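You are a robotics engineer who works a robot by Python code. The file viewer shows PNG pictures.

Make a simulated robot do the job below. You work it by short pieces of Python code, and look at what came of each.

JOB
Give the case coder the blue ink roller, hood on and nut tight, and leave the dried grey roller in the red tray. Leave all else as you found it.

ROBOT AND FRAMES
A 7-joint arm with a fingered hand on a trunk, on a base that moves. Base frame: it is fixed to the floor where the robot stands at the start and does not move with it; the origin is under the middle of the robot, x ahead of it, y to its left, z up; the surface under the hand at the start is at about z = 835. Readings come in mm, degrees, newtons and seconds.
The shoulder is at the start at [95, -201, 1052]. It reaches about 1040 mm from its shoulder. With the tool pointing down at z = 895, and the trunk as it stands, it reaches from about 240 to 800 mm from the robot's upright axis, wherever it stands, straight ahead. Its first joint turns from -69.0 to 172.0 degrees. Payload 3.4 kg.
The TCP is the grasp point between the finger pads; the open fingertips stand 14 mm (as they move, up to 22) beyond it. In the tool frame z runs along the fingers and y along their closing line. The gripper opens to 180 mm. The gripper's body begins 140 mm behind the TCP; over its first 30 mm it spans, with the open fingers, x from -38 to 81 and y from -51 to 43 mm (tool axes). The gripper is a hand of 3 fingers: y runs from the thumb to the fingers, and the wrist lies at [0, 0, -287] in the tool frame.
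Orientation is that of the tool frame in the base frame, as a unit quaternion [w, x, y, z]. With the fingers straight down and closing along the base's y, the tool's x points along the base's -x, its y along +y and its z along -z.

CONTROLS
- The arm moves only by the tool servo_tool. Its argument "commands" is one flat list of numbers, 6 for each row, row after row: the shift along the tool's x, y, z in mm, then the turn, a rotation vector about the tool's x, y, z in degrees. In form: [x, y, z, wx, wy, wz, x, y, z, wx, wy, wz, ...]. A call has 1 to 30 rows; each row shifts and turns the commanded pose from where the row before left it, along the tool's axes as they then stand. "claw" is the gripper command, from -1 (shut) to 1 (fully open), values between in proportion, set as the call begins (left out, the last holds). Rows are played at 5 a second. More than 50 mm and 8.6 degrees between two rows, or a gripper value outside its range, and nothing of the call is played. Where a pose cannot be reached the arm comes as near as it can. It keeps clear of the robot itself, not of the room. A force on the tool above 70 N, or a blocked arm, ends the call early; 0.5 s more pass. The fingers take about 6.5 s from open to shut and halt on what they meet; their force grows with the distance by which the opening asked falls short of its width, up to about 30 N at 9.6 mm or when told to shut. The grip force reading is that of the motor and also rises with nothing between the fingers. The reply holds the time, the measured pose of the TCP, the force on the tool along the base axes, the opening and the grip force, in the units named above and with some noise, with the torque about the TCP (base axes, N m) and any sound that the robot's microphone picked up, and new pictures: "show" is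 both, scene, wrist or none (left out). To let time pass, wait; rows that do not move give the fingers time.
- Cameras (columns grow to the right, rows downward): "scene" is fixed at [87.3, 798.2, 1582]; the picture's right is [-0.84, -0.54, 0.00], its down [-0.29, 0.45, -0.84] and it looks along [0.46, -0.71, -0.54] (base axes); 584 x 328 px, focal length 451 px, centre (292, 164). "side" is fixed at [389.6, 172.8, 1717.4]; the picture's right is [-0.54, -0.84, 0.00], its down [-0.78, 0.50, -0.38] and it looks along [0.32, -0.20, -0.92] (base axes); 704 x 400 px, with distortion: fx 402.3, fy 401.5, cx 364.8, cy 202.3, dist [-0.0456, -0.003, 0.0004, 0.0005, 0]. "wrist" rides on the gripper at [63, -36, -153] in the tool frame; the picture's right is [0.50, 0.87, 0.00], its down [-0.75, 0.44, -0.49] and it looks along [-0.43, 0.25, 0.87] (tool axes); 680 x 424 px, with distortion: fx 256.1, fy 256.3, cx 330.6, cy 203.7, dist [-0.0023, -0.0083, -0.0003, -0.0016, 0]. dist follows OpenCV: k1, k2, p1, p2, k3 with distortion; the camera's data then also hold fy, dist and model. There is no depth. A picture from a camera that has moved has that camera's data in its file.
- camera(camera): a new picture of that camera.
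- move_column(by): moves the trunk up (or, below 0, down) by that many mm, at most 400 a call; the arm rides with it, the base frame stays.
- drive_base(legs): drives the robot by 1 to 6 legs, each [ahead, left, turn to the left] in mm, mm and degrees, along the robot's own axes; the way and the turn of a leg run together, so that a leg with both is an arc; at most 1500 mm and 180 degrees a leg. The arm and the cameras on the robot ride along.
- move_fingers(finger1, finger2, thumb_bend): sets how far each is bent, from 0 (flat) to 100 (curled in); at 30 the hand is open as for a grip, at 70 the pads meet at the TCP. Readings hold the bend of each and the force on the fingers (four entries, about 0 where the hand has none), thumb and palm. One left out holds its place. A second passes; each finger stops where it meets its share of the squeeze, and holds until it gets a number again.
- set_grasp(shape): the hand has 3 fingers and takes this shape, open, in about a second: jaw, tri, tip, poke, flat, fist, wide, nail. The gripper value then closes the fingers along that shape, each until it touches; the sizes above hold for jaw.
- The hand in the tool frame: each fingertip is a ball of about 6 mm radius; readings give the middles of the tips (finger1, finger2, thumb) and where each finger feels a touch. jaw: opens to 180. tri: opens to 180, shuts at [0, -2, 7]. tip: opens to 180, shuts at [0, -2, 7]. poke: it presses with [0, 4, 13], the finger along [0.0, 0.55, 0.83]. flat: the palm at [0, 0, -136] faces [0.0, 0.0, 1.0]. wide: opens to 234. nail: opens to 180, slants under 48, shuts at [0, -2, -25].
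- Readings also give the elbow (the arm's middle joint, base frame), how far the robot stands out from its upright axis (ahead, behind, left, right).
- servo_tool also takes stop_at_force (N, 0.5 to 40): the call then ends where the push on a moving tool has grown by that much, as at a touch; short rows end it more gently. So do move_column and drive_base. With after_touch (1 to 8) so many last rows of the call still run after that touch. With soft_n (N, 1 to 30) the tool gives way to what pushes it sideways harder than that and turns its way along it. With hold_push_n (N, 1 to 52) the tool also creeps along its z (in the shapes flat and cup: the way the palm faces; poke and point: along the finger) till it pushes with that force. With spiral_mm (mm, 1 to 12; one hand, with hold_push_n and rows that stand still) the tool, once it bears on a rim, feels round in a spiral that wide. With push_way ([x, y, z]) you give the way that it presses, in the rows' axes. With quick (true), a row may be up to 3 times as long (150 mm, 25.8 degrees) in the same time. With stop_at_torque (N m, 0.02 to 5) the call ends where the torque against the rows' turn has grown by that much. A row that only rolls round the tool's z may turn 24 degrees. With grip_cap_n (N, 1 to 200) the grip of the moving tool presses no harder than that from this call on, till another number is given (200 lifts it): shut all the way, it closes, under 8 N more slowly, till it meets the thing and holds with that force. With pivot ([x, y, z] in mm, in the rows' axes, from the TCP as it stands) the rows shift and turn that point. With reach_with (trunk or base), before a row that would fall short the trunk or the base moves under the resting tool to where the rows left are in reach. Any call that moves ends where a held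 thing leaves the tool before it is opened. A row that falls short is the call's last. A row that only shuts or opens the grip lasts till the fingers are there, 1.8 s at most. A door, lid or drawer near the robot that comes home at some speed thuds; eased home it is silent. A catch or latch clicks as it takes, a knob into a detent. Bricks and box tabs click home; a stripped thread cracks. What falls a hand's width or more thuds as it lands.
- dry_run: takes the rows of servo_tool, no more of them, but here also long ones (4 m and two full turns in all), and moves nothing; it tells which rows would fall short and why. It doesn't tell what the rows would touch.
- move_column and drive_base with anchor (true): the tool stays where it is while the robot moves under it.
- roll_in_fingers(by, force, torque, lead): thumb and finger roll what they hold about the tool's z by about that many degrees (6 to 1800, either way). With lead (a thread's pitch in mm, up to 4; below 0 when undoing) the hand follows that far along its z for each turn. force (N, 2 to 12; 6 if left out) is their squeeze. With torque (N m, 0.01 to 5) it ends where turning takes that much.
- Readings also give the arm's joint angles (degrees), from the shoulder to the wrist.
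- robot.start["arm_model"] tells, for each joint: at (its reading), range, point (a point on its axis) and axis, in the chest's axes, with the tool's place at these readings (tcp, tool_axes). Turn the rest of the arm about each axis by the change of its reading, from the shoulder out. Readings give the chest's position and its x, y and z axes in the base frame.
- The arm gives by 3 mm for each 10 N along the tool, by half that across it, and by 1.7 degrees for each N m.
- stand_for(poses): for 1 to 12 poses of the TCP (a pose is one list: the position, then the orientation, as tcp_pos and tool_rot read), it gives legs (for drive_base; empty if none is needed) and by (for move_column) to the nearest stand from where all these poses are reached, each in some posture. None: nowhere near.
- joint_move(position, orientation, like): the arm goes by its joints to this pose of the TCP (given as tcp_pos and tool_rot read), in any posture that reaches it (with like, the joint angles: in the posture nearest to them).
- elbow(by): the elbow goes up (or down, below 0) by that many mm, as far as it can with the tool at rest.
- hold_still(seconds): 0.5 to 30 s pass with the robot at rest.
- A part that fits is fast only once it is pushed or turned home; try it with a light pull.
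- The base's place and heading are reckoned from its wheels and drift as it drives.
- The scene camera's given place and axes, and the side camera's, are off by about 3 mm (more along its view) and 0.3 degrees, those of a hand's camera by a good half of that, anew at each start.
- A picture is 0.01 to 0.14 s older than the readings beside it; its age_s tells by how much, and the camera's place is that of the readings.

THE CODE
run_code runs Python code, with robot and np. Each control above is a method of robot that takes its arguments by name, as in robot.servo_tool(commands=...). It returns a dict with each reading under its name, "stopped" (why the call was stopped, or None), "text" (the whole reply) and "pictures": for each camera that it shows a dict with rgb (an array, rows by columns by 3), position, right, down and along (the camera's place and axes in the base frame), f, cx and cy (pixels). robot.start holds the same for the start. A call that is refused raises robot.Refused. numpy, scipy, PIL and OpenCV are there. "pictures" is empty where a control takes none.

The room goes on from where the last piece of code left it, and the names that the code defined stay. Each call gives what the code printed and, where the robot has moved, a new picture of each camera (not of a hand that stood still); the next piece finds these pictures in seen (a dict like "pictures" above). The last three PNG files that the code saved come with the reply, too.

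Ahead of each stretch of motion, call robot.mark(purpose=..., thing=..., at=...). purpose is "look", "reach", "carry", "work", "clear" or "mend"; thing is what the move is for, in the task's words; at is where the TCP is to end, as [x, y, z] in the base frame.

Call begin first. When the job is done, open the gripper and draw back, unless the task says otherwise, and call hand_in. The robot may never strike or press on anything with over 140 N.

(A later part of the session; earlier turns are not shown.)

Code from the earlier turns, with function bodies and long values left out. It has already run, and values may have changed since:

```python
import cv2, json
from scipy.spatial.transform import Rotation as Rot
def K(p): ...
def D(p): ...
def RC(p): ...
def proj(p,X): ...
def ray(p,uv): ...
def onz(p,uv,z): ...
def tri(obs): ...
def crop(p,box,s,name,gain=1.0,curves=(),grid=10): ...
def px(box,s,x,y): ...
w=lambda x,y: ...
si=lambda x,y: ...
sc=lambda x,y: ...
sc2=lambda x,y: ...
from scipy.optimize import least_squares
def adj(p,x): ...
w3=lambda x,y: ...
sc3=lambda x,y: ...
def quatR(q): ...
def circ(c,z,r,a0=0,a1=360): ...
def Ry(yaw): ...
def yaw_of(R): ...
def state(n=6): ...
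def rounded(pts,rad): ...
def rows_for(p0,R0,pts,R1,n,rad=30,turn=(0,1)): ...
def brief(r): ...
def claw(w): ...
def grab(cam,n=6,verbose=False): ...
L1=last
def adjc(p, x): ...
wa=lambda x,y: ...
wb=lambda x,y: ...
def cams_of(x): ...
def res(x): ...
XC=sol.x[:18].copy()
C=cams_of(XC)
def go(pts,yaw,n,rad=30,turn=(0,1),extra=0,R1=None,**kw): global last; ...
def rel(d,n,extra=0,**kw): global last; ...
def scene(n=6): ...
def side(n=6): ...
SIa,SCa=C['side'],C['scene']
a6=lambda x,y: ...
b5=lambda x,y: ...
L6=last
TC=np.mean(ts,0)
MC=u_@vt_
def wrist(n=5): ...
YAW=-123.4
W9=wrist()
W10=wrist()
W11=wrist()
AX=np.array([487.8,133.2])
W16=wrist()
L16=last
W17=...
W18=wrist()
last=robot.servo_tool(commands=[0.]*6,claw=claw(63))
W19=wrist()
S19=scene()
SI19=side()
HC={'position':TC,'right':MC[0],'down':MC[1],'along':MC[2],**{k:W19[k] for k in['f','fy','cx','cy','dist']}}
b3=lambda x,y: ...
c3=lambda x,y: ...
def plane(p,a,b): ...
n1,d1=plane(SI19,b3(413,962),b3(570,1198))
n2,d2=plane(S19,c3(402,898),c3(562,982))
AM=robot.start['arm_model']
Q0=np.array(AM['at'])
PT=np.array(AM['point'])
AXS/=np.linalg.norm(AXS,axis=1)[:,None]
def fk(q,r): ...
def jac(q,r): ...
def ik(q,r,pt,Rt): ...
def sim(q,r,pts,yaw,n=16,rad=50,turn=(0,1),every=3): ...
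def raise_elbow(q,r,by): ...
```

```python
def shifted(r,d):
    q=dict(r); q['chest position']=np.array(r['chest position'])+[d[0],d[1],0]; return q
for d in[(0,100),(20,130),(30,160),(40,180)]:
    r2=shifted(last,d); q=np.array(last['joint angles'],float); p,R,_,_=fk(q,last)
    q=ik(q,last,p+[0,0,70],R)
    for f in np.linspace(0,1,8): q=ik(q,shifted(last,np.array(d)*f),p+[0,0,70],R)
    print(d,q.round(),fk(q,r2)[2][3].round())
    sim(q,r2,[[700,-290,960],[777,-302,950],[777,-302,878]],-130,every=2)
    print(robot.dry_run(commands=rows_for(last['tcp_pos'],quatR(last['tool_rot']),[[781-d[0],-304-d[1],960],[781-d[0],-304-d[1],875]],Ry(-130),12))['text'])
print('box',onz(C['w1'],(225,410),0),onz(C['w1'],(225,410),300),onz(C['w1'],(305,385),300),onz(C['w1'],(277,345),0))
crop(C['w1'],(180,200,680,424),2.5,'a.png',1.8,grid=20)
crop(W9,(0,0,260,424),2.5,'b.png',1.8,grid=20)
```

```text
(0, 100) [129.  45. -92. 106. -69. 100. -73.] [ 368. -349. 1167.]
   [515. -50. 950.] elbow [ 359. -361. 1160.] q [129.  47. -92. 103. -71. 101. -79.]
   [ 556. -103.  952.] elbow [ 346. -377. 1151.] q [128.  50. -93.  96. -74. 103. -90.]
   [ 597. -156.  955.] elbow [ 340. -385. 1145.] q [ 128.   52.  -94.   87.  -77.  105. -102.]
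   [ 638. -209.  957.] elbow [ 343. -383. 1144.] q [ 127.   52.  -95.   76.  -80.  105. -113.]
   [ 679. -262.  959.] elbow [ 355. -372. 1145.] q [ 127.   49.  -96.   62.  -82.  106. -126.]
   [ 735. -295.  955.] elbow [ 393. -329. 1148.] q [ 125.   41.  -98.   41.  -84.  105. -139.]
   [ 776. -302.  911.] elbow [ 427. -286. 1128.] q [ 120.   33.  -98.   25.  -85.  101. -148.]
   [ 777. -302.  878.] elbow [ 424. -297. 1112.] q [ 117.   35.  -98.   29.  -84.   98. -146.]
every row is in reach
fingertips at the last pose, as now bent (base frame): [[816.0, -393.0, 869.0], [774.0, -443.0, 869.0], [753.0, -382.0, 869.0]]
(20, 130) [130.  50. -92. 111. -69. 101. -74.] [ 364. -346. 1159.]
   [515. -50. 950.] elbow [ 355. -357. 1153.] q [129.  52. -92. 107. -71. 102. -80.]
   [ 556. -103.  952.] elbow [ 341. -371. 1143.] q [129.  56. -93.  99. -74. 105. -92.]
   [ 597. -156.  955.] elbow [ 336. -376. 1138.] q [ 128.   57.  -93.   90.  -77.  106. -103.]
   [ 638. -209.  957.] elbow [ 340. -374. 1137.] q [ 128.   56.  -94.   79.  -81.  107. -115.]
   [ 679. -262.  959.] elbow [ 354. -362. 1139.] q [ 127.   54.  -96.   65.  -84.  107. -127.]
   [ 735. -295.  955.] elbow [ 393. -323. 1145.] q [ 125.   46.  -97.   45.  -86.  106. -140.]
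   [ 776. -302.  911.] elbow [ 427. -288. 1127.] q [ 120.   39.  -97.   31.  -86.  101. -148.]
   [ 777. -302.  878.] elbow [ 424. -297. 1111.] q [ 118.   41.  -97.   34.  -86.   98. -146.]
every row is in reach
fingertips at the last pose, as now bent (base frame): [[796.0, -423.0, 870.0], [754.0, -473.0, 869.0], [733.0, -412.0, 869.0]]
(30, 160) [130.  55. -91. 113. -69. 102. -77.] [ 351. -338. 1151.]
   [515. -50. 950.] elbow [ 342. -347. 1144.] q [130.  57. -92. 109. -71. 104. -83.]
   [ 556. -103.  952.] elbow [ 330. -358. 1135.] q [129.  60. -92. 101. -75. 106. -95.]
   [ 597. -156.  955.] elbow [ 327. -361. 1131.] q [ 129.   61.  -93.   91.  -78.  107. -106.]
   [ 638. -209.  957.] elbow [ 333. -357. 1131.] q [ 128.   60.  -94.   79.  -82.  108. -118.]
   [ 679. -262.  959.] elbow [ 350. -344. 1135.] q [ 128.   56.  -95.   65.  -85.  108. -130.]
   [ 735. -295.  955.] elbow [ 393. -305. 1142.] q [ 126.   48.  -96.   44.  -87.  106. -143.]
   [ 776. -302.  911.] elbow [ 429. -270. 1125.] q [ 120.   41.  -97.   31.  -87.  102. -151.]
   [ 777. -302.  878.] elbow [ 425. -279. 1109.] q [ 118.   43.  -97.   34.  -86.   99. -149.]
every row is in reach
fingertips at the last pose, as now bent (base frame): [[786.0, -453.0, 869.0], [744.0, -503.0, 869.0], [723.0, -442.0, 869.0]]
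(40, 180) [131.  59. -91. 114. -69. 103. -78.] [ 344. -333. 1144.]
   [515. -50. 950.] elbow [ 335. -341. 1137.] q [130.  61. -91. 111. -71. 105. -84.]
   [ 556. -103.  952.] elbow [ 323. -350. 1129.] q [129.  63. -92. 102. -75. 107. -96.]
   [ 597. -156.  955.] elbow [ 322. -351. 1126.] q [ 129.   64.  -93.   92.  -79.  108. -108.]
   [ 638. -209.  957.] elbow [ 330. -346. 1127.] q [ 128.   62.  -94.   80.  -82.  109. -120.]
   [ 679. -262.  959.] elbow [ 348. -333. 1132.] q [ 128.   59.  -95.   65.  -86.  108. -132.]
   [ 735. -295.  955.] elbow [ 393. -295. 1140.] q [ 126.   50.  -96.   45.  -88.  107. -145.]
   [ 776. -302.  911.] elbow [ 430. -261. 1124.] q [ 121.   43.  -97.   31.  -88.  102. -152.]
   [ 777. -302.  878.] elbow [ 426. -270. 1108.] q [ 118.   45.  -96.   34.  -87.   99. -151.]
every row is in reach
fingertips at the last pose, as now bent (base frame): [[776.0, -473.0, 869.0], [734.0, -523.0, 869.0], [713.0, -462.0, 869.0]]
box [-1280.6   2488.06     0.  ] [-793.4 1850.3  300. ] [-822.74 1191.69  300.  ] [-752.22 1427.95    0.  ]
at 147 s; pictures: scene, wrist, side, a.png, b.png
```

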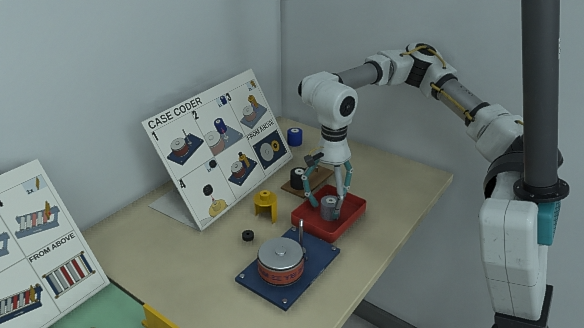

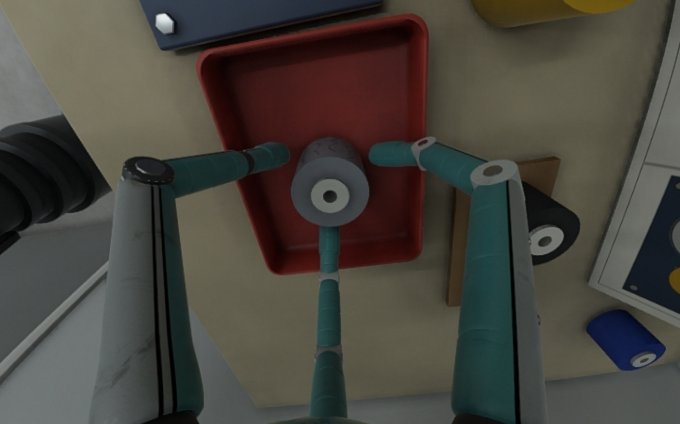

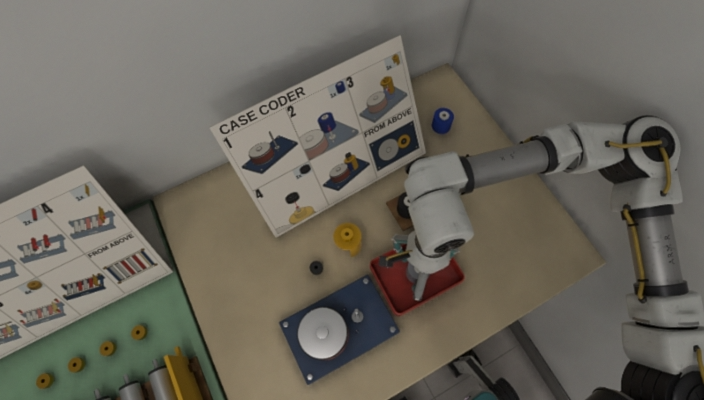

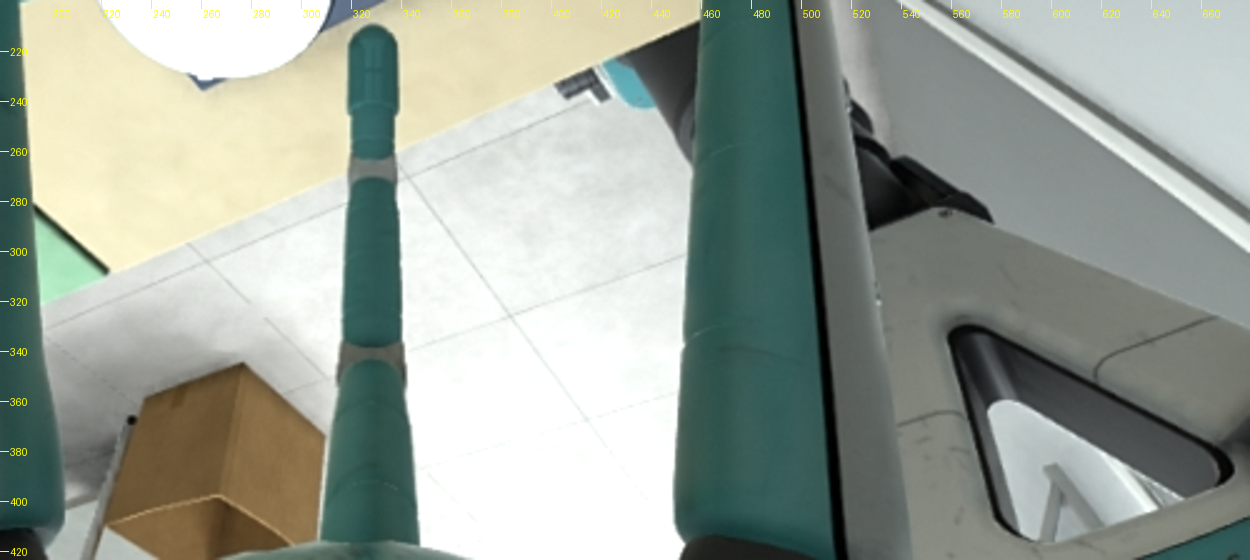

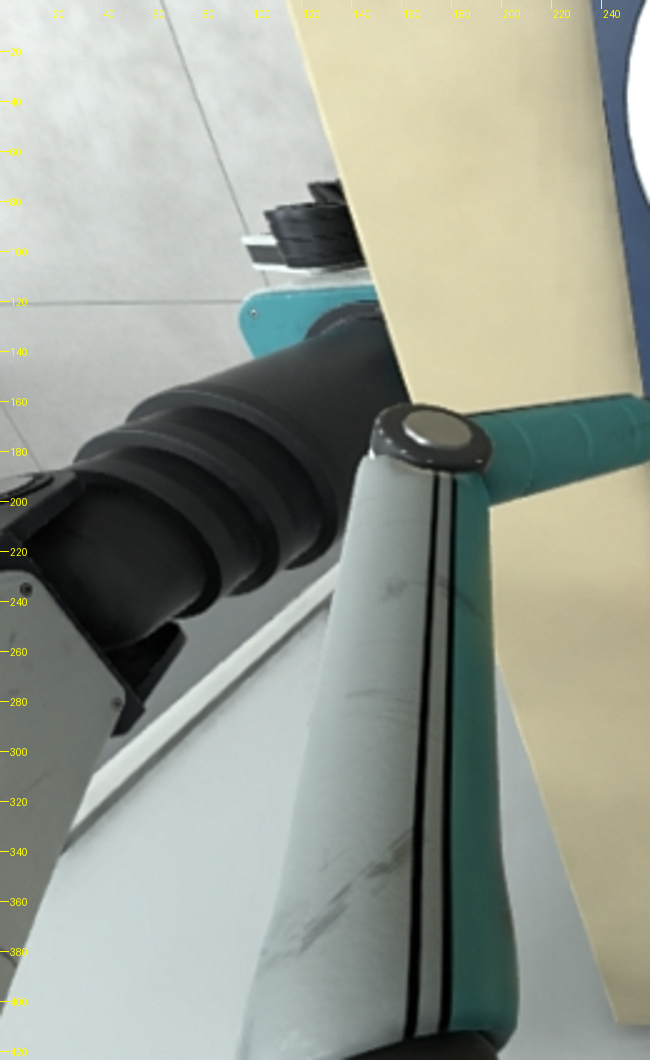

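```python
def hand_pts(w=63):
    P=[]
    for ang in(30,150,270):
        c,s=np.cos(np.radians(ang)),np.sin(np.radians(ang))
        prof=[(w/2+6,7),(w/2+28,-15),(w/4+60,-64),(32,-140)]
        for a,b in zip(prof[:-1],prof[1:]):
            for t in np.linspace(0,1,4): r=a[0]+(b[0]-a[0])*t; P.append([r*c,r*s,a[1]+(b[1]-a[1])*t,12])
    P+=[[75,-43,-165,22],[90,-52,-180,22],[0,0,-160,50],[0,0,-287,65]]
    return np.array(P)
SB=np.array([735,-224,835.]); SU=np.array([886,-224,1098.])-SB; SL=np.linalg.norm(SU); SU/=SL
def sign_d(X):
    d=X-SB; a=np.clip(d@SU,0,SL); b=np.clip(d[:,1],0,420)
    return np.linalg.norm(d-a[:,None]*SU-np.c_[0*b,b,0*b],axis=1)
wall_d=lambda X:X[1]+420+0.062*(X[0]-200)
OFF=np.array([-3.5,2,3.])
def sim(q,r,pts,yaw,n=16,rad=50,turn=(0,1),every=2):
    p,R,_,_=fk(q,r); rows=np.array(rows_for(p,R,[np.array(a)+OFF for a in pts],Ry(yaw),n,rad,turn)).reshape(-1,6); H=hand_pts()
    for k,row in enumerate(rows):
        p=p+R@row[:3]; R=R@Rot.from_rotvec(np.radians(row[3:])).as_matrix(); q=ik(q,r,p,R)
        _,_,pt,axs=fk(q,r); wr=p-R[:,2]*287-axs[5]*70
        if k%every==every-1 or k==n-1: print('  ',(p-OFF).round(),'wall: elbow %.0f wrist %.0f'%(wall_d(pt[3])-72,wall_d(wr)-50),'sign %.0f'%np.min(sign_d(p-OFF+H[:,:3]@R.T)-H[:,3]),'q',q.round())
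    return q
q=np.array(last['joint angles'],float)
q=sim(q,last,[[498,-26,945],[640,-30,985]],-130,10,45,every=1)
d=(40,180); p,R,_,_=fk(q,last)
for f in np.linspace(0,1,5): q=ik(q,shifted(last,np.array(d)*f),p,R); print(wall_d(fk(q,shifted(last,np.array(d)*f))[2][3])-72)
r2=shifted(last,d)
q=sim(q,r2,[[700,-130,995],[715,-290,985],[781,-304,945],[781,-304,875]],-128,16,[60,60,35],every=1)
print('back')
q=sim(q,r2,[[781,-304,935],[715,-295,985],[690,-120,1020],[488,133,1020],[488,133,990]],YAW,22,[30,50,90,25],every=2)
```

```text
[498. -26. 885.] wall: elbow -10 wrist 350 sign 179 q [125.  31. -95. 105. -73.  91. -63.]
   [498. -26. 902.] wall: elbow -10 wrist 349 sign 185 q [126.  31. -94. 104. -71.  93. -64.]
   [503. -26. 927.] wall: elbow -7 wrist 347 sign 193 q [127.  31. -93. 101. -70.  95. -66.]
   [519. -27. 946.] wall: elbow -2 wrist 344 sign 189 q [128.  30. -92.  97. -69.  97. -69.]
   [542. -27. 957.] wall: elbow 5 wrist 341 sign 175 q [129.  29. -92.  92. -69.  98. -73.]
   [566. -28. 964.] wall: elbow 14 wrist 337 sign 157 q [128.  27. -93.  87. -70.  99. -77.]
   [591. -29. 971.] wall: elbow 24 wrist 334 sign 140 q [128.  26. -93.  82. -70. 100. -82.]
   [615. -29. 978.] wall: elbow 36 wrist 330 sign 122 q [128.  24. -93.  76. -71. 101. -86.]
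   [632. -30. 983.] wall: elbow 45 wrist 328 sign 110 q [128.  22. -94.  72. -71. 102. -89.]
   [640. -30. 985.] wall: elbow 50 wrist 327 sign 104 q [128.  22. -94.  69. -71. 102. -91.]
50.086556979755485
54.15092544461858
61.28282120095463
71.64044181473488
85.47197837179147
   [645. -38. 986.] wall: elbow 84 wrist 309 sign 100 q [ 130.   46.  -94.   83.  -74.  106. -101.]
   [655. -55. 987.] wall: elbow 81 wrist 291 sign 92 q [ 130.   47.  -94.   81.  -75.  107. -104.]
   [670. -80. 990.] wall: elbow 79 wrist 264 sign 81 q [ 130.   47.  -95.   77.  -76.  108. -109.]
   [ 683. -105.  992.] wall: elbow 76 wrist 236 sign 70 q [ 130.   48.  -95.   73.  -78.  108. -114.]
   [ 694. -132.  993.] wall: elbow 73 wrist 207 sign 62 q [ 130.   48.  -96.   69.  -79.  109. -119.]
   [ 701. -160.  993.] wall: elbow 69 wrist 177 sign 55 q [ 131.   49.  -96.   66.  -80.  109. -123.]
   [ 705. -189.  991.] wall: elbow 64 wrist 147 sign 51 q [ 131.   50.  -97.   63.  -81.  109. -128.]
   [ 708. -218.  990.] wall: elbow 59 wrist 117 sign 47 q [ 131.   51.  -97.   59.  -83.  109. -132.]
   [ 712. -246.  987.] wall: elbow 56 wrist 88 sign 44 q [ 131.   52.  -98.   56.  -84.  109. -137.]
   [ 720. -273.  982.] wall: elbow 58 wrist 61 sign 41 q [ 130.   51.  -98.   51.  -85.  109. -142.]
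   [ 738. -293.  971.] wall: elbow 71 wrist 42 sign 42 q [ 129.   49.  -99.   43.  -86.  107. -148.]
   [ 761. -300.  956.] wall: elbow 92 wrist 37 sign 37 q [ 126.   45.  -99.   35.  -86.  106. -152.]
   [ 777. -303.  933.] wall: elbow 106 wrist 35 sign 42 q [ 124.   42. -100.   30.  -86.  103. -155.]
   [ 781. -304.  904.] wall: elbow 101 wrist 34 sign 44 q [ 121.   43.  -99.   31.  -85.  101. -154.]
   [ 781. -304.  885.] wall: elbow 95 wrist 34 sign 34 q [ 120.   44.  -99.   33.  -85.   99. -153.]
   [ 781. -304.  875.] wall: elbow 93 wrist 34 sign 30 q [ 119.   45.  -99.   34.  -85.   98. -153.]
back
   [ 781. -304.  907.] wall: elbow 102 wrist 35 sign 45 q [ 121.   43.  -99.   31.  -86.  101. -155.]
   [ 748. -300.  960.] wall: elbow 78 wrist 36 sign 39 q [ 127.   47.  -99.   40.  -86.  106. -151.]
   [ 711. -262.  991.] wall: elbow 55 wrist 72 sign 48 q [ 131.   52.  -98.   54.  -85.  110. -141.]
   [ 701. -199. 1004.] wall: elbow 62 wrist 136 sign 62 q [ 132.   50.  -97.   61.  -82.  111. -132.]
   [ 684. -138. 1014.] wall: elbow 71 wrist 201 sign 81 q [ 132.   49.  -95.   69.  -79.  111. -123.]
   [ 656.  -80. 1019.] wall: elbow 78 wrist 263 sign 109 q [ 133.   47.  -93.   77.  -75.  111. -113.]
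   [ 617.  -28. 1020.] wall: elbow 83 wrist 321 sign 143 q [ 133.   46.  -92.   86.  -71.  110. -102.]
   [ 576.   22. 1020.] wall: elbow 96 wrist 379 sign 179 q [134.  44. -91.  93. -67. 108. -92.]
   [ 536.   73. 1020.] wall: elbow 117 wrist 438 sign 214 q [135.  40. -89.  99. -64. 105. -83.]
   [ 496.  124. 1018.] wall: elbow 148 wrist 497 sign 248 q [136.  35. -88. 104. -60. 102. -74.]
   [488. 133. 990.] wall: elbow 151 wrist 509 sign 241 q [134.  34. -89. 107. -62.  99. -72.]
at 147 s; pictures: none, as the robot has not moved
```

```python
robot.mark(purpose='reach',thing='blue ink roller',at=[781,-304,875])
p=np.array(last['tcp_pos'])
go([[p[0],p[1]+1,955],[645,-35,985]],-127,11,rad=45,turn=(0.25,1)); print(last['elbow'],last['stands out'],last['chest axes'])
if not last['stopped']:
    W20=wrist(); S20=scene(); SI20=side()
    last=robot.drive_base(legs=[[40,180,0]],anchor=True); brief(last); print(last['text'])
```

```text
t 149.7 stop None | pos [645.3, -36.3, 984.0] yaw -127.3 zax [ 0.15 -0.05] | F [0.1, 0.1, 0.4] M [0.01, -0.01, 0.0] | w 63.1 gf 0.0
   tips [[32.3, 19.6, 7.0], [-32.9, 19.0, 6.7], [-0.5, -37.6, 7.8]] ff [0.1, 0.1, 0.0, 0.0, 0.1, 0.0] q [127.7, 22.0, -92.7, 69.4, -72.6, 102.5, -94.0]
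[437.6, -317.5, 1188.4] [747.0, 255.0, 237.0, 393.0] [[0.9645, 0.0008, -0.2642], [0.0, 1.0, 0.0029], [0.2642, -0.0028, 0.9645]]
tcp by cam [645.39 -36.57 983.59]
t 153.9 stop None | pos [644.6, -41.4, 984.4] yaw -127.4 zax [ 0.41 -0.05] | F [0.1, 0.4, -0.8] M [0.01, -0.02, -0.01] | w 63.1 gf 0.0
   tips [[32.3, 19.6, 7.0], [-32.9, 19.0, 6.7], [-0.5, -37.6, 7.8]] ff [0.1, 0.0, 0.0, 0.0, 0.1, 0.0] q [129.9, 46.0, -93.1, 84.2, -74.5, 106.0, -102.9]
t: 153.9
tcp_pos: [644.6, -41.4, 984.4]
tool_rot: [0.002, 0.896, 0.443, 0.003]
ft_force: [0.1, 0.4, -0.8]
moment: [0.01, -0.02, -0.01]
gripper_width: 63.1
gripper_force: 0.0
shape: tip
bend: [56.0, 56.0, 56.0]
finger forces: [0.1, 0.0, 0.0, 0.0, 0.1, 0.0]
fingertips: [[32.3, 19.6, 7.0], [-32.9, 19.0, 6.7], [-0.5, -37.6, 7.8]]
joint angles: [129.9, 46.0, -93.1, 84.2, -74.5, 106.0, -102.9]
elbow: [401.0, -280.8, 1162.3]
trunk travel left (down, up): [-158.0, 384.0]
robot x, y, heading: [36.0, 177.7, -0.1]
stands out: [700.0, 272.0, 268.0, 534.0]
chest position: [121.0, 170.6, 1050.8]
chest axes: [[0.9649, -0.0009, -0.2628], [0.002, 1.0, 0.0038], [0.2628, -0.0042, 0.9648]]
at 154 s; pictures: scene, wrist, side
```

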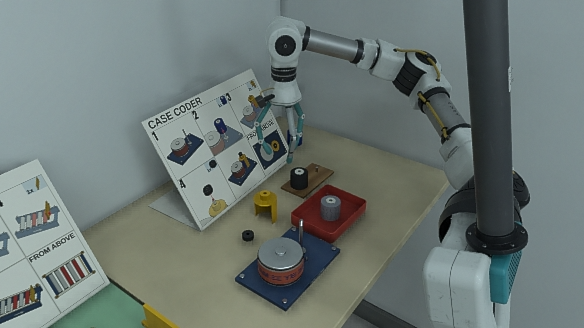

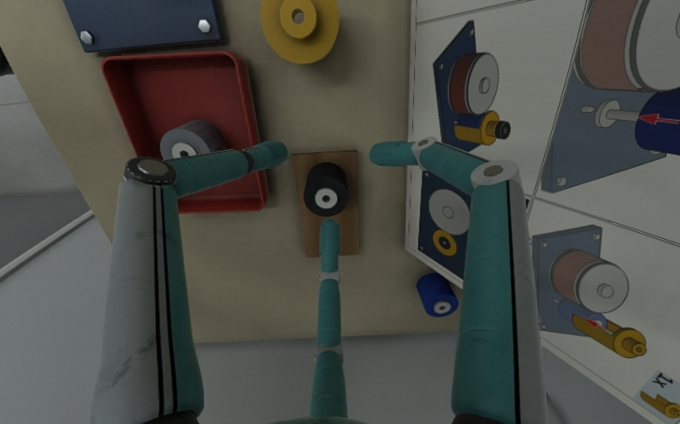

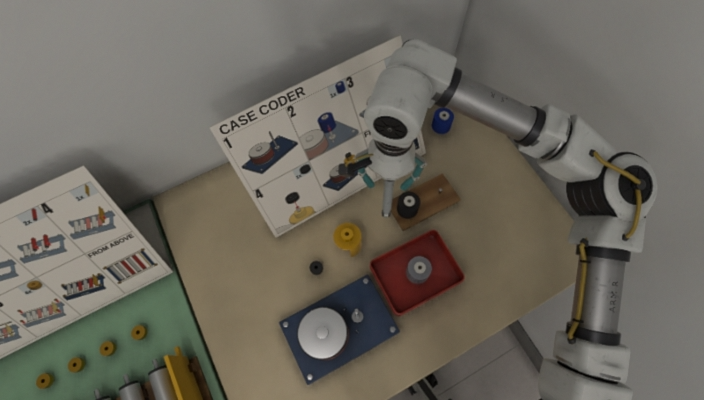

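```python
W21=wrist()
g=lambda p:cv2.cvtColor(np.clip(p['rgb']*1.5,0,255).astype(np.uint8),cv2.COLOR_RGB2GRAY)
F={'hood':((298,16),914),'black':((326,198),890),'s1':((86,37),849.7),'s4':((204,25),849.7),'blue':((442,307),884),'board':((356,152),841),'board2':((306,254),841)}
p1=np.array([v[0] for v in F.values()],np.float32).reshape(-1,1,2)
p0,st,er=cv2.calcOpticalFlowPyrLK(g(W21),g(W20),p1,None,winSize=(17,17),maxLevel=2)
ds=[]
for (k,(uv,z)),a in zip(F.items(),p0.reshape(-1,2)):
    A=onz(W20,a,z);B=onz(W21,uv,z); print(k,A,B,B-A); ds.append(B-A)
print(np.mean(ds,0))
crop(W21,(400,260,480,330),12,'a.png',1.8)
```

```text
tcp by cam [644.85 -41.15 985.05]
hood [636.16  66.17 914.  ] [635.78  61.92 914.  ] [-0.38 -4.25  0.  ]
black [633.93 -94.92 890.  ] [633.51 -99.18 890.  ] [-0.43 -4.27  0.  ]
s1 [427.24  85.97 849.7 ] [427.65  81.68 849.7 ] [ 0.42 -4.28  0.  ]
s4 [542.94  79.21 849.7 ] [542.83  74.94 849.7 ] [-0.11 -4.27  0.  ]
blue [ 779.73 -302.54  884.  ] [ 779.62 -307.47  884.  ] [-0.11 -4.92  0.  ]
board [673.77 -63.83 841.  ] [673.77 -67.87 841.  ] [ 0.   -4.04  0.  ]
board2 [ 592.87 -210.34  841.  ] [ 586.97 -215.25  841.  ] [-5.9  -4.91  0.  ]
[-0.93 -4.42  0.  ]
at 154 s; pictures: a.png
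```

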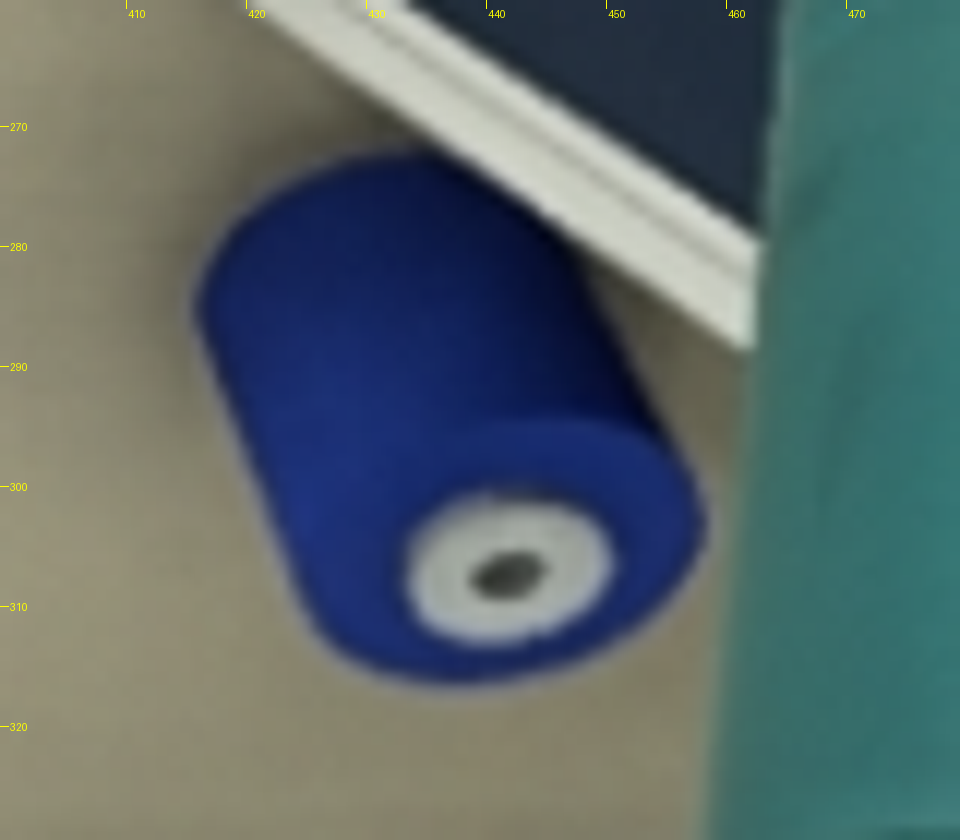

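```python
DR=np.array([0,-4.3,0]); AXo=AX.copy(); AX=np.array([487.9,133.8])+DR[:2]
def scene(n=6):
    q=adj(grab('scene',n),XC[12:18]); q['position']=q['position']+DR; return q
def side(n=6):
    q=adj(grab('side',n),XC[6:12]); q['position']=q['position']+DR; return q
BL=np.array([780,-308.])
go([[695,-134,995],[712,-294,985],[*BL,950],[*BL,908]],YAW,17,rad=[60,60,35]); print(last['elbow'],last['stands out'],last['chest position'])
W22=wrist()
crop(W22,(260,100,400,240),7,'a.png',1.8,[circ(BL,884.5,12),circ(BL,882.5,25)])
```

```text
t 158.7 stop None | pos [780.4, -309.1, 907.9] yaw -123.2 zax [-0.26 -0.01] | F [0.3, -0.5, -0.2] M [0.01, -0.02, 0.0] | w 63.1 gf 0.1
   tips [[32.3, 19.6, 7.0], [-32.9, 19.0, 6.7], [-0.5, -37.6, 7.8]] ff [0.1, 0.1, 0.0, 0.0, 0.0, 0.0] q [120.9, 43.3, -96.9, 32.5, -87.4, 101.7, -158.2]
[426.2, -266.3, 1124.6] [815.0, 272.0, 268.0, 592.0] [122.4, 168.5, 1052.5]
tcp by cam [ 779.15 -309.12  907.68]
at 159 s; pictures: scene, wrist, side, a.png
```

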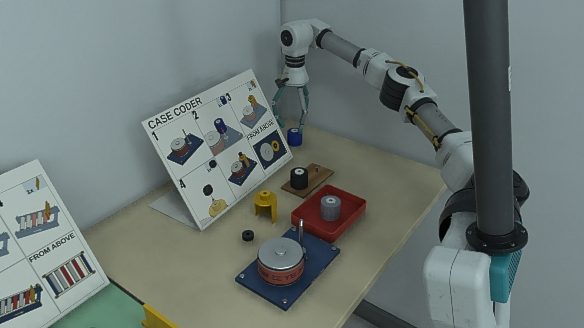

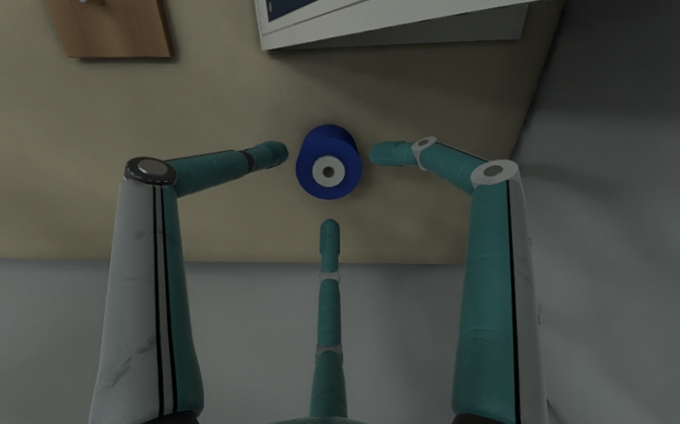

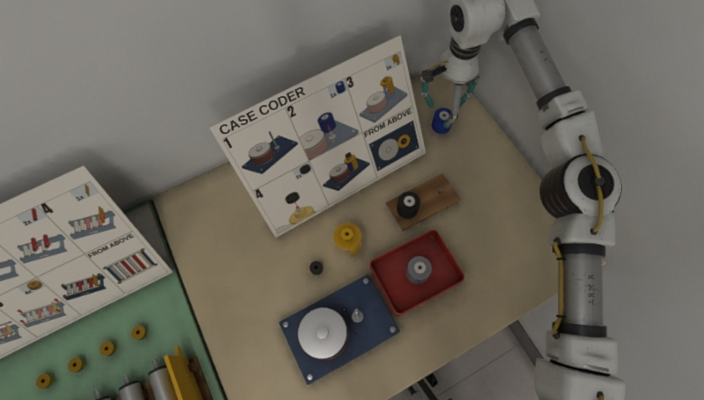

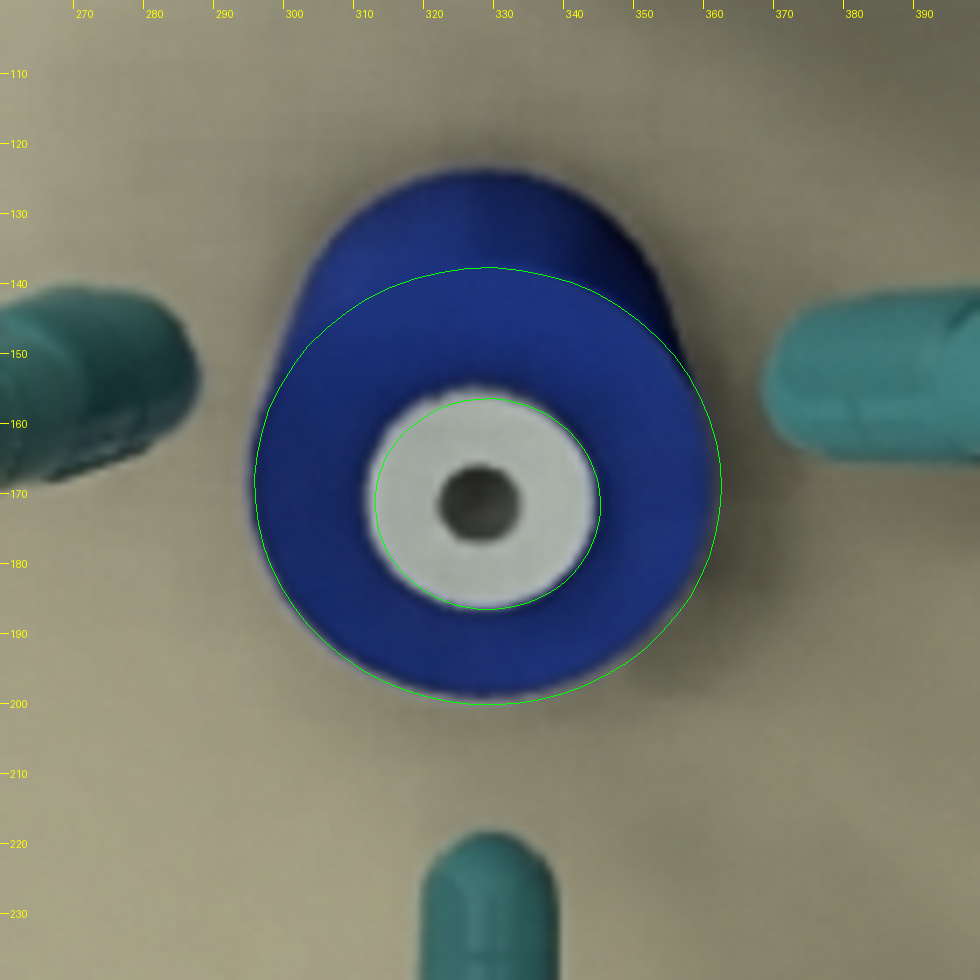

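```python
BL=np.array([779.4,-307.8])
go([[*BL,874.5]],YAW,5)
if not last['stopped']:
    last=robot.servo_tool(commands=[0.]*6,claw=-1,grip_cap_n=14); brief(last); print(last.get('mean force'),last.get('touch'))
W23=wrist(); L23=last
crop(W23,(260,110,400,260),6,'a.png',1.8)
crop(W18,(260,110,400,260),6,'b.png',1.8)
```

```text
t 160.0 stop None | pos [778.9, -305.7, 874.3] yaw -123.7 zax [0.19 0.36] | F [-0.7, 0.1, -1.3] M [0.0, 0.02, -0.01] | w 63.1 gf 0.0
   tips [[32.3, 19.6, 7.0], [-32.9, 19.0, 6.7], [-0.5, -37.6, 7.8]] ff [0.0, 0.0, 0.0, 0.0, 0.0, 0.0] q [118.0, 45.5, -96.2, 36.6, -86.9, 98.7, -155.7]
t 161.6 stop None | pos [778.8, -305.9, 874.0] yaw -123.7 zax [0.19 0.36] | F [0.1, -0.3, 0.3] M [0.0, -0.01, 0.0] | w 44.6 gf 14.0
   tips [[22.7, 13.2, 7.0], [-26.2, 15.7, 6.5], [0.0, -26.1, 6.0]] ff [12.2, 13.8, 0.1, 0.0, 13.9, 0.0] q [117.9, 45.6, -96.2, 36.7, -86.9, 98.6, -155.7]
[-0.1, 0.11, 0.03] [[19.9, 13.3, 6.2], [-24.2, 14.2, 7.0], [-0.4, -23.3, 5.0]]
tcp by cam [ 779.71 -306.48  874.07]
at 162 s; pictures: scene, wrist, side, a.png, b.png
```

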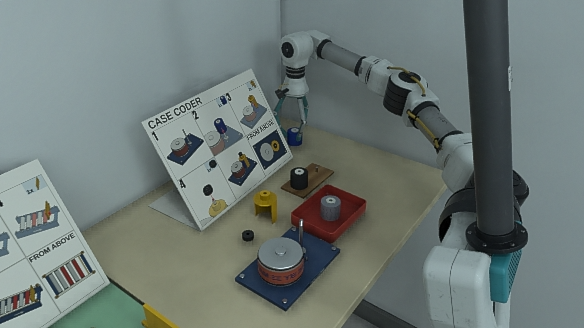

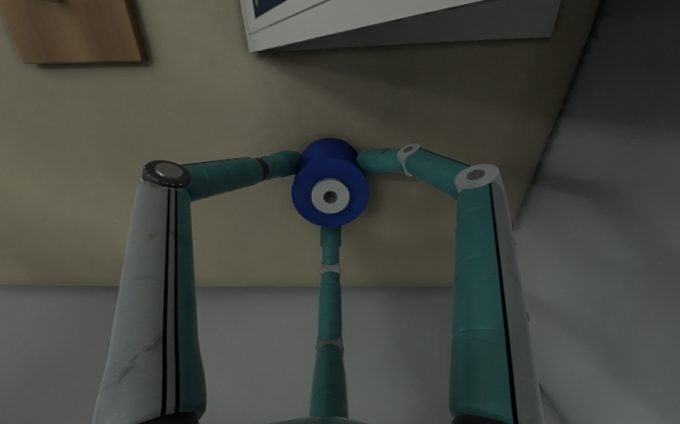

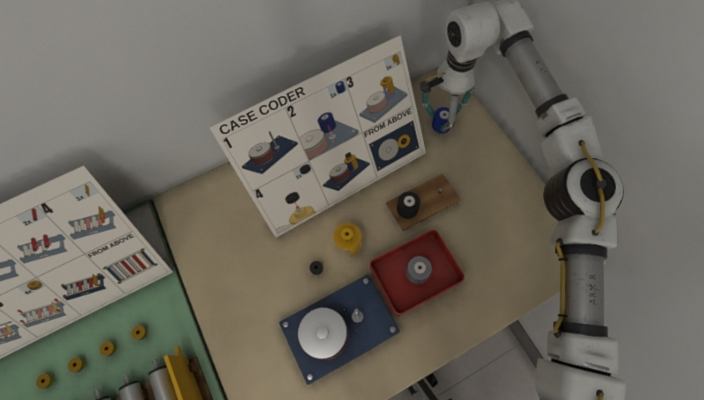

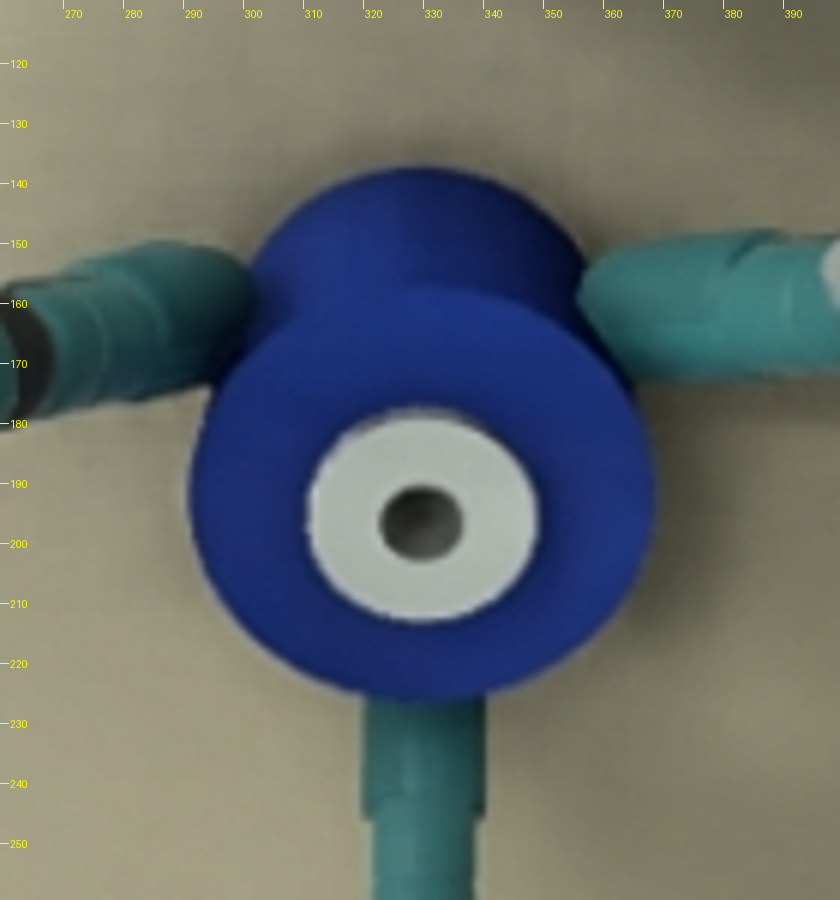

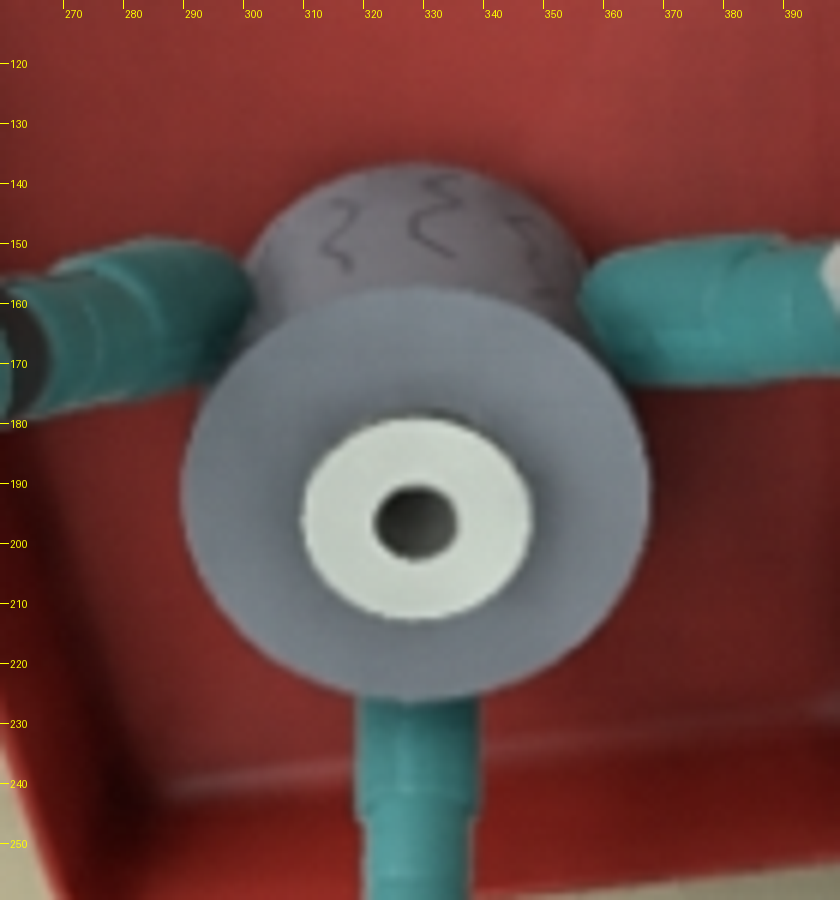

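```python
robot.mark(purpose='carry',thing='blue ink roller',at=[488,129.5,889])
p=np.array(last['tcp_pos'])
go([[p[0],p[1],935],[712,-299,985],[685,-124,1015],[*AX,1020],[*AX,988]],YAW,26,rad=[30,50,90,25],extra=1)
W24=wrist(8); S24=scene(10); L24=last
cv=[circ(AX,940,3),[[426.92,84.99-4.3,849.7]],[[542.62,77.8-4.3,849.7]],circ([492.25,209.04-4.3],908.6,12)]
crop(W24,(250,20,410,240),5,'a.png',1.8,cv)
crop(S24,(275,185,330,255),15,'c.png',1.4,cv)
```

```text
t 168.1 stop None | pos [485.3, 128.6, 986.5] yaw -123.3 zax [-0.05 -0.16] | F [0.2, 0.8, -0.7] M [0.01, 0.01, -0.03] | w 45.1 gf 14.2
   tips [[23.6, 13.4, 6.5], [-26.2, 15.7, 6.5], [-0.5, -26.5, 7.1]] ff [11.8, 14.3, 0.0, 0.0, 13.9, 0.1] q [139.6, 33.8, -96.5, 107.7, -59.1, 94.2, -73.5]
tcp by cam [485.79 129.6  985.64]
at 168 s; pictures: scene, wrist, side, a.png, c.png
```

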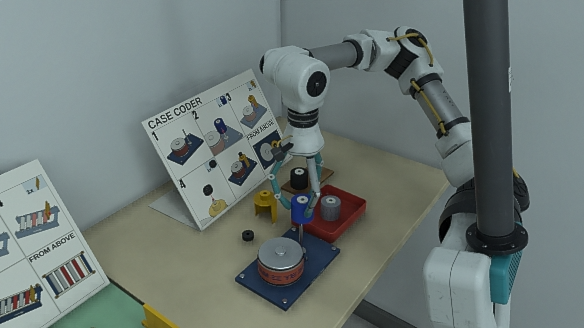

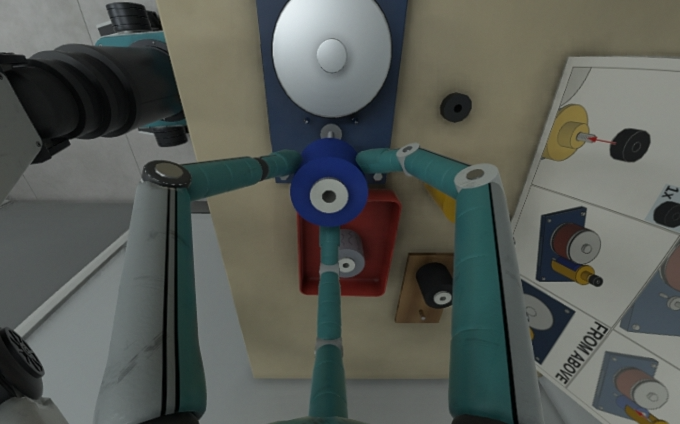

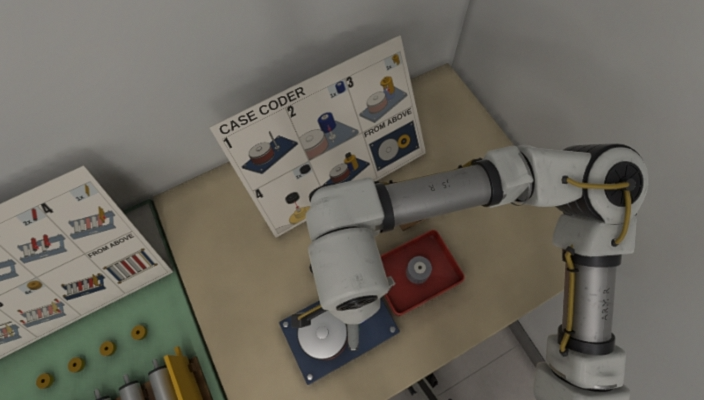

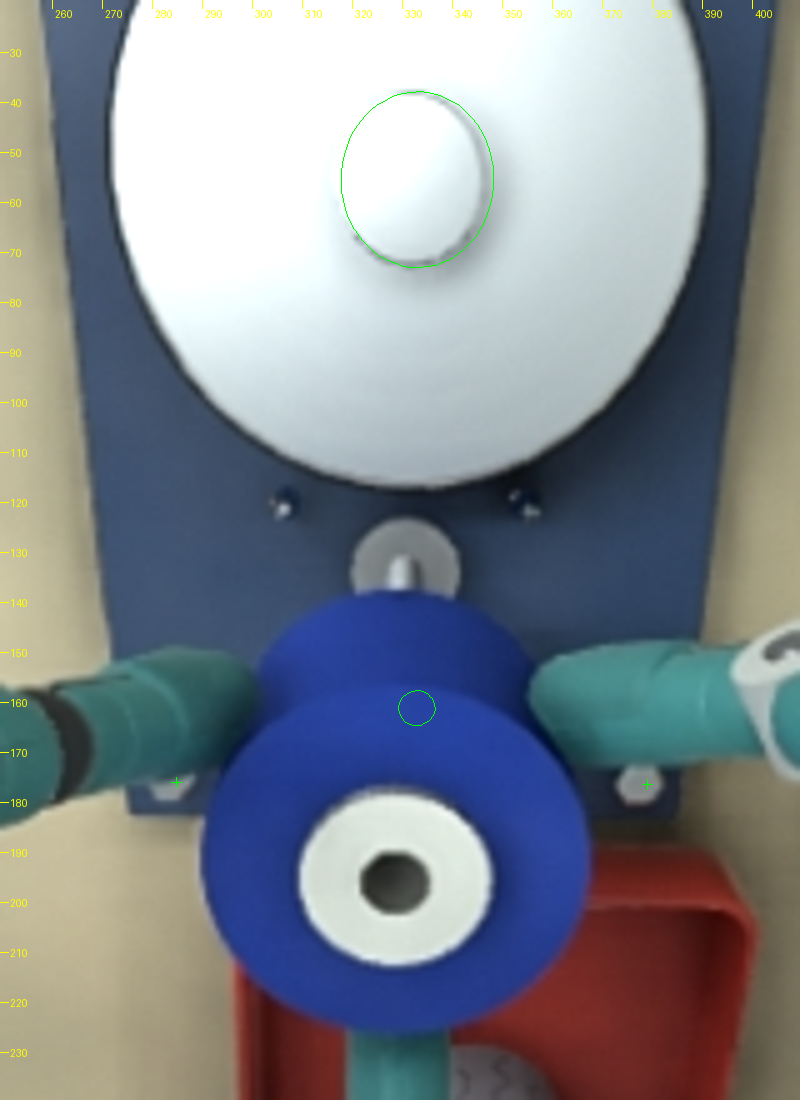

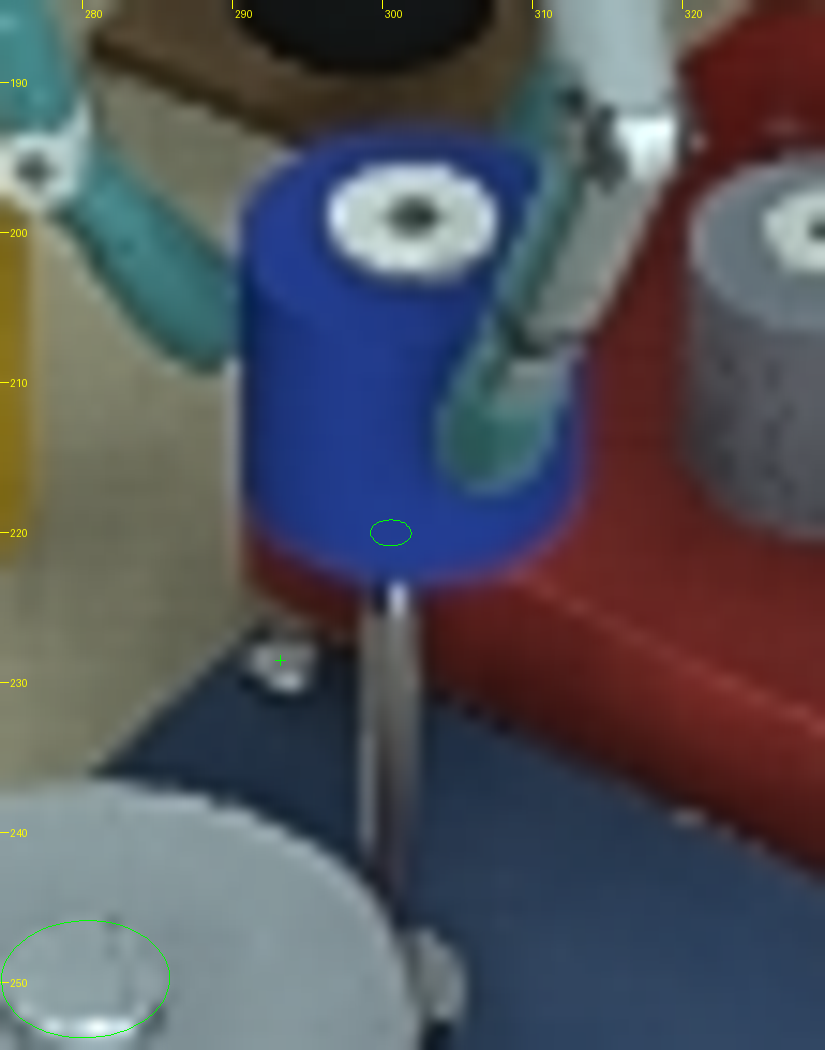

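```python
from scipy.ndimage import map_coordinates
def fitc(p,c,z,r,a0=0,a1=360,sr=2.5,fixr=False,sign=0,ch=None,it=3):
    img=np.asarray(p['rgb'],float); G=img.mean(2) if ch is None else img@np.array(ch,float)
    c=np.array(c[:2],float)
    for k in range(it):
        pts=[]
        for a in np.radians(np.linspace(a0,a1,60)):
            rs=np.linspace(r-sr,r+sr,41); X=np.c_[c[0]+rs*np.cos(a),c[1]+rs*np.sin(a),np.full(41,z)]
            uv=proj(p,X); v=map_coordinates(G,[uv[:,1],uv[:,0]],order=1); d=np.gradient(v)
            d=np.abs(d) if sign==0 else np.maximum(d*sign,0)
            if d.max()<=0: continue
            wt=np.maximum(d-0.5*d.max(),0); pts.append((X*wt[:,None]).sum(0)[:2]/wt.sum())
        pts=np.array(pts)
        s=least_squares(lambda x:np.linalg.norm(pts-x[:2],axis=1)-(r if fixr else x[2]),[*c,r],loss='soft_l1',f_scale=0.2)
        c=s.x[:2]; r=r if fixr else s.x[2]; sr=max(1.5,sr*0.7)
    return np.r_[c,r,np.std(s.fun)]
for nm,Wp,d in[('W16',W16,0),('W17',W17,0),('W10',W10,0),('W11',W11,0),('W24',W24,-4.3)]:
    t=np.array(Wp['L']['tcp_pos'])
    wh=fitc(Wp,[492,210+d],903,48,170,370,4,sign=-1); print(nm,t,'wheel',wh,'rel',wh[:2]-t[:2])
    if nm in('W16','W17','W24'):
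        h=fitc(Wp,t,t[2]+10.5,12,sign=-1); print('   hub top',h,'rel wheel',h[:2]-wh[:2])
    else:
        h=fitc(Wp,t,t[2]-2,4.5,sign=1); print('   hood hole',h,'rel wheel',h[:2]-wh[:2])
t=np.array(last['tcp_pos'])
print('collar',fitc(W24,AX,850.5,12,-30,200,sign=-1,ch=[1,0,0]))
for nm,Wp in[('W23',W23),('W24',W24)]:
    t=np.array(Wp['L']['tcp_pos'])
    a=fitc(Wp,t,t[2]+10.5,12,sign=-1); b=fitc(Wp,t,t[2]-37,25,35,140,fixr=True,ch=[-1,0,0.3],sign=-1); print(nm,'top',a,'bottom',b,b[:2]-a[:2])
```

```text
W16 [487.6 133.6 889.6] wheel [492.43 209.4   47.43   0.09] rel [ 4.83 75.8 ]
   hub top [487.25 132.3   12.01   0.26] rel wheel [ -5.18 -77.09]
W17 [487.2 134.7 918.8] wheel [492.32 211.    47.42   0.13] rel [ 5.12 76.3 ]
   hub top [487.18 133.66  12.06   0.11] rel wheel [ -5.14 -77.34]
W10 [487.3 132.7 928.3] wheel [492.36 210.42  47.59   0.2 ] rel [ 5.06 77.72]
   hood hole [489.3  132.77   3.93   0.81] rel wheel [ -3.06 -77.66]
W11 [488.2 133.2 968.1] wheel [492.18 210.57  47.56   0.14] rel [ 3.98 77.37]
   hood hole [489.82 133.86   4.51   0.09] rel wheel [ -2.36 -76.71]
W24 [485.3 128.6 986.5] wheel [491.16 204.88  47.45   0.13] rel [ 5.86 76.28]
   hub top [484.59 127.3   12.19   0.11] rel wheel [ -6.56 -77.58]
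collar [486.11 128.59  12.2    0.15]
W23 top [ 778.77 -307.69   12.16    0.17] bottom [ 778.6  -307.37   25.      0.07] [-0.18  0.32]
W24 top [484.59 127.3   12.19   0.11] bottom [484.53 126.91  25.     0.12] [-0.06 -0.39]
at 168 s; pictures: none, as the robot has not moved
```

```python
def steps(ds,**kw):
    global last
    R=quatR(last['tool_rot']); rows=[]
    for d in ds: rows+=[float(x) for x in R.T@np.array(d[:3],float)]+[0.,0.,float(-d[3]) if len(d)>3 else 0.]
    last=robot.servo_tool(commands=rows,**kw); brief(last); return last
steps([[1.65,1.0,-1.5],[0,0,-2]]+[[0,0,-3]]*7,stop_at_force=4)
W25=wrist(); t=np.array(last['tcp_pos'])
wh=fitc(W25,[492,205],903,48,170,370,4,sign=-1); h=fitc(W25,t,t[2]+10.5,12,sign=-1); b=fitc(W25,t,t[2]-37,25,35,140,fixr=True,ch=[-1,0,0.3],sign=-1)
print(h[:2]-wh[:2],b[:2]-wh[:2])
crop(W25,(250,80,410,240),5,'a.png',1.8)
crop(scene(),(275,185,330,255),12,'c.png',1.4)
```

```text
t 169.8 stop stopped in row 6: the force on the tool changed by as much as was asked; the commanded pose now lies on the row's line, as far along as the tool got | pos [488.2, 130.3, 980.7] yaw -123.3 zax [-0.1  -0.05] | F [-0.3, 0.4, 0.9] M [-0.01, 0.02, -0.03] | w 45.8 gf 13.7
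   tips [[22.3, 13.6, 6.3], [-26.2, 15.7, 6.5], [-0.5, -26.5, 7.1]] ff [11.7, 14.4, 0.1, 0.1, 14.1, 0.0] q [138.7, 33.8, -96.6, 107.8, -59.9, 93.8, -73.6]
tcp by cam [489.14 129.77 980.01]
[ -3.3  -78.17] [ -3.67 -78.4 ]
at 170 s; pictures: scene, wrist, side, a.png, c.png
```

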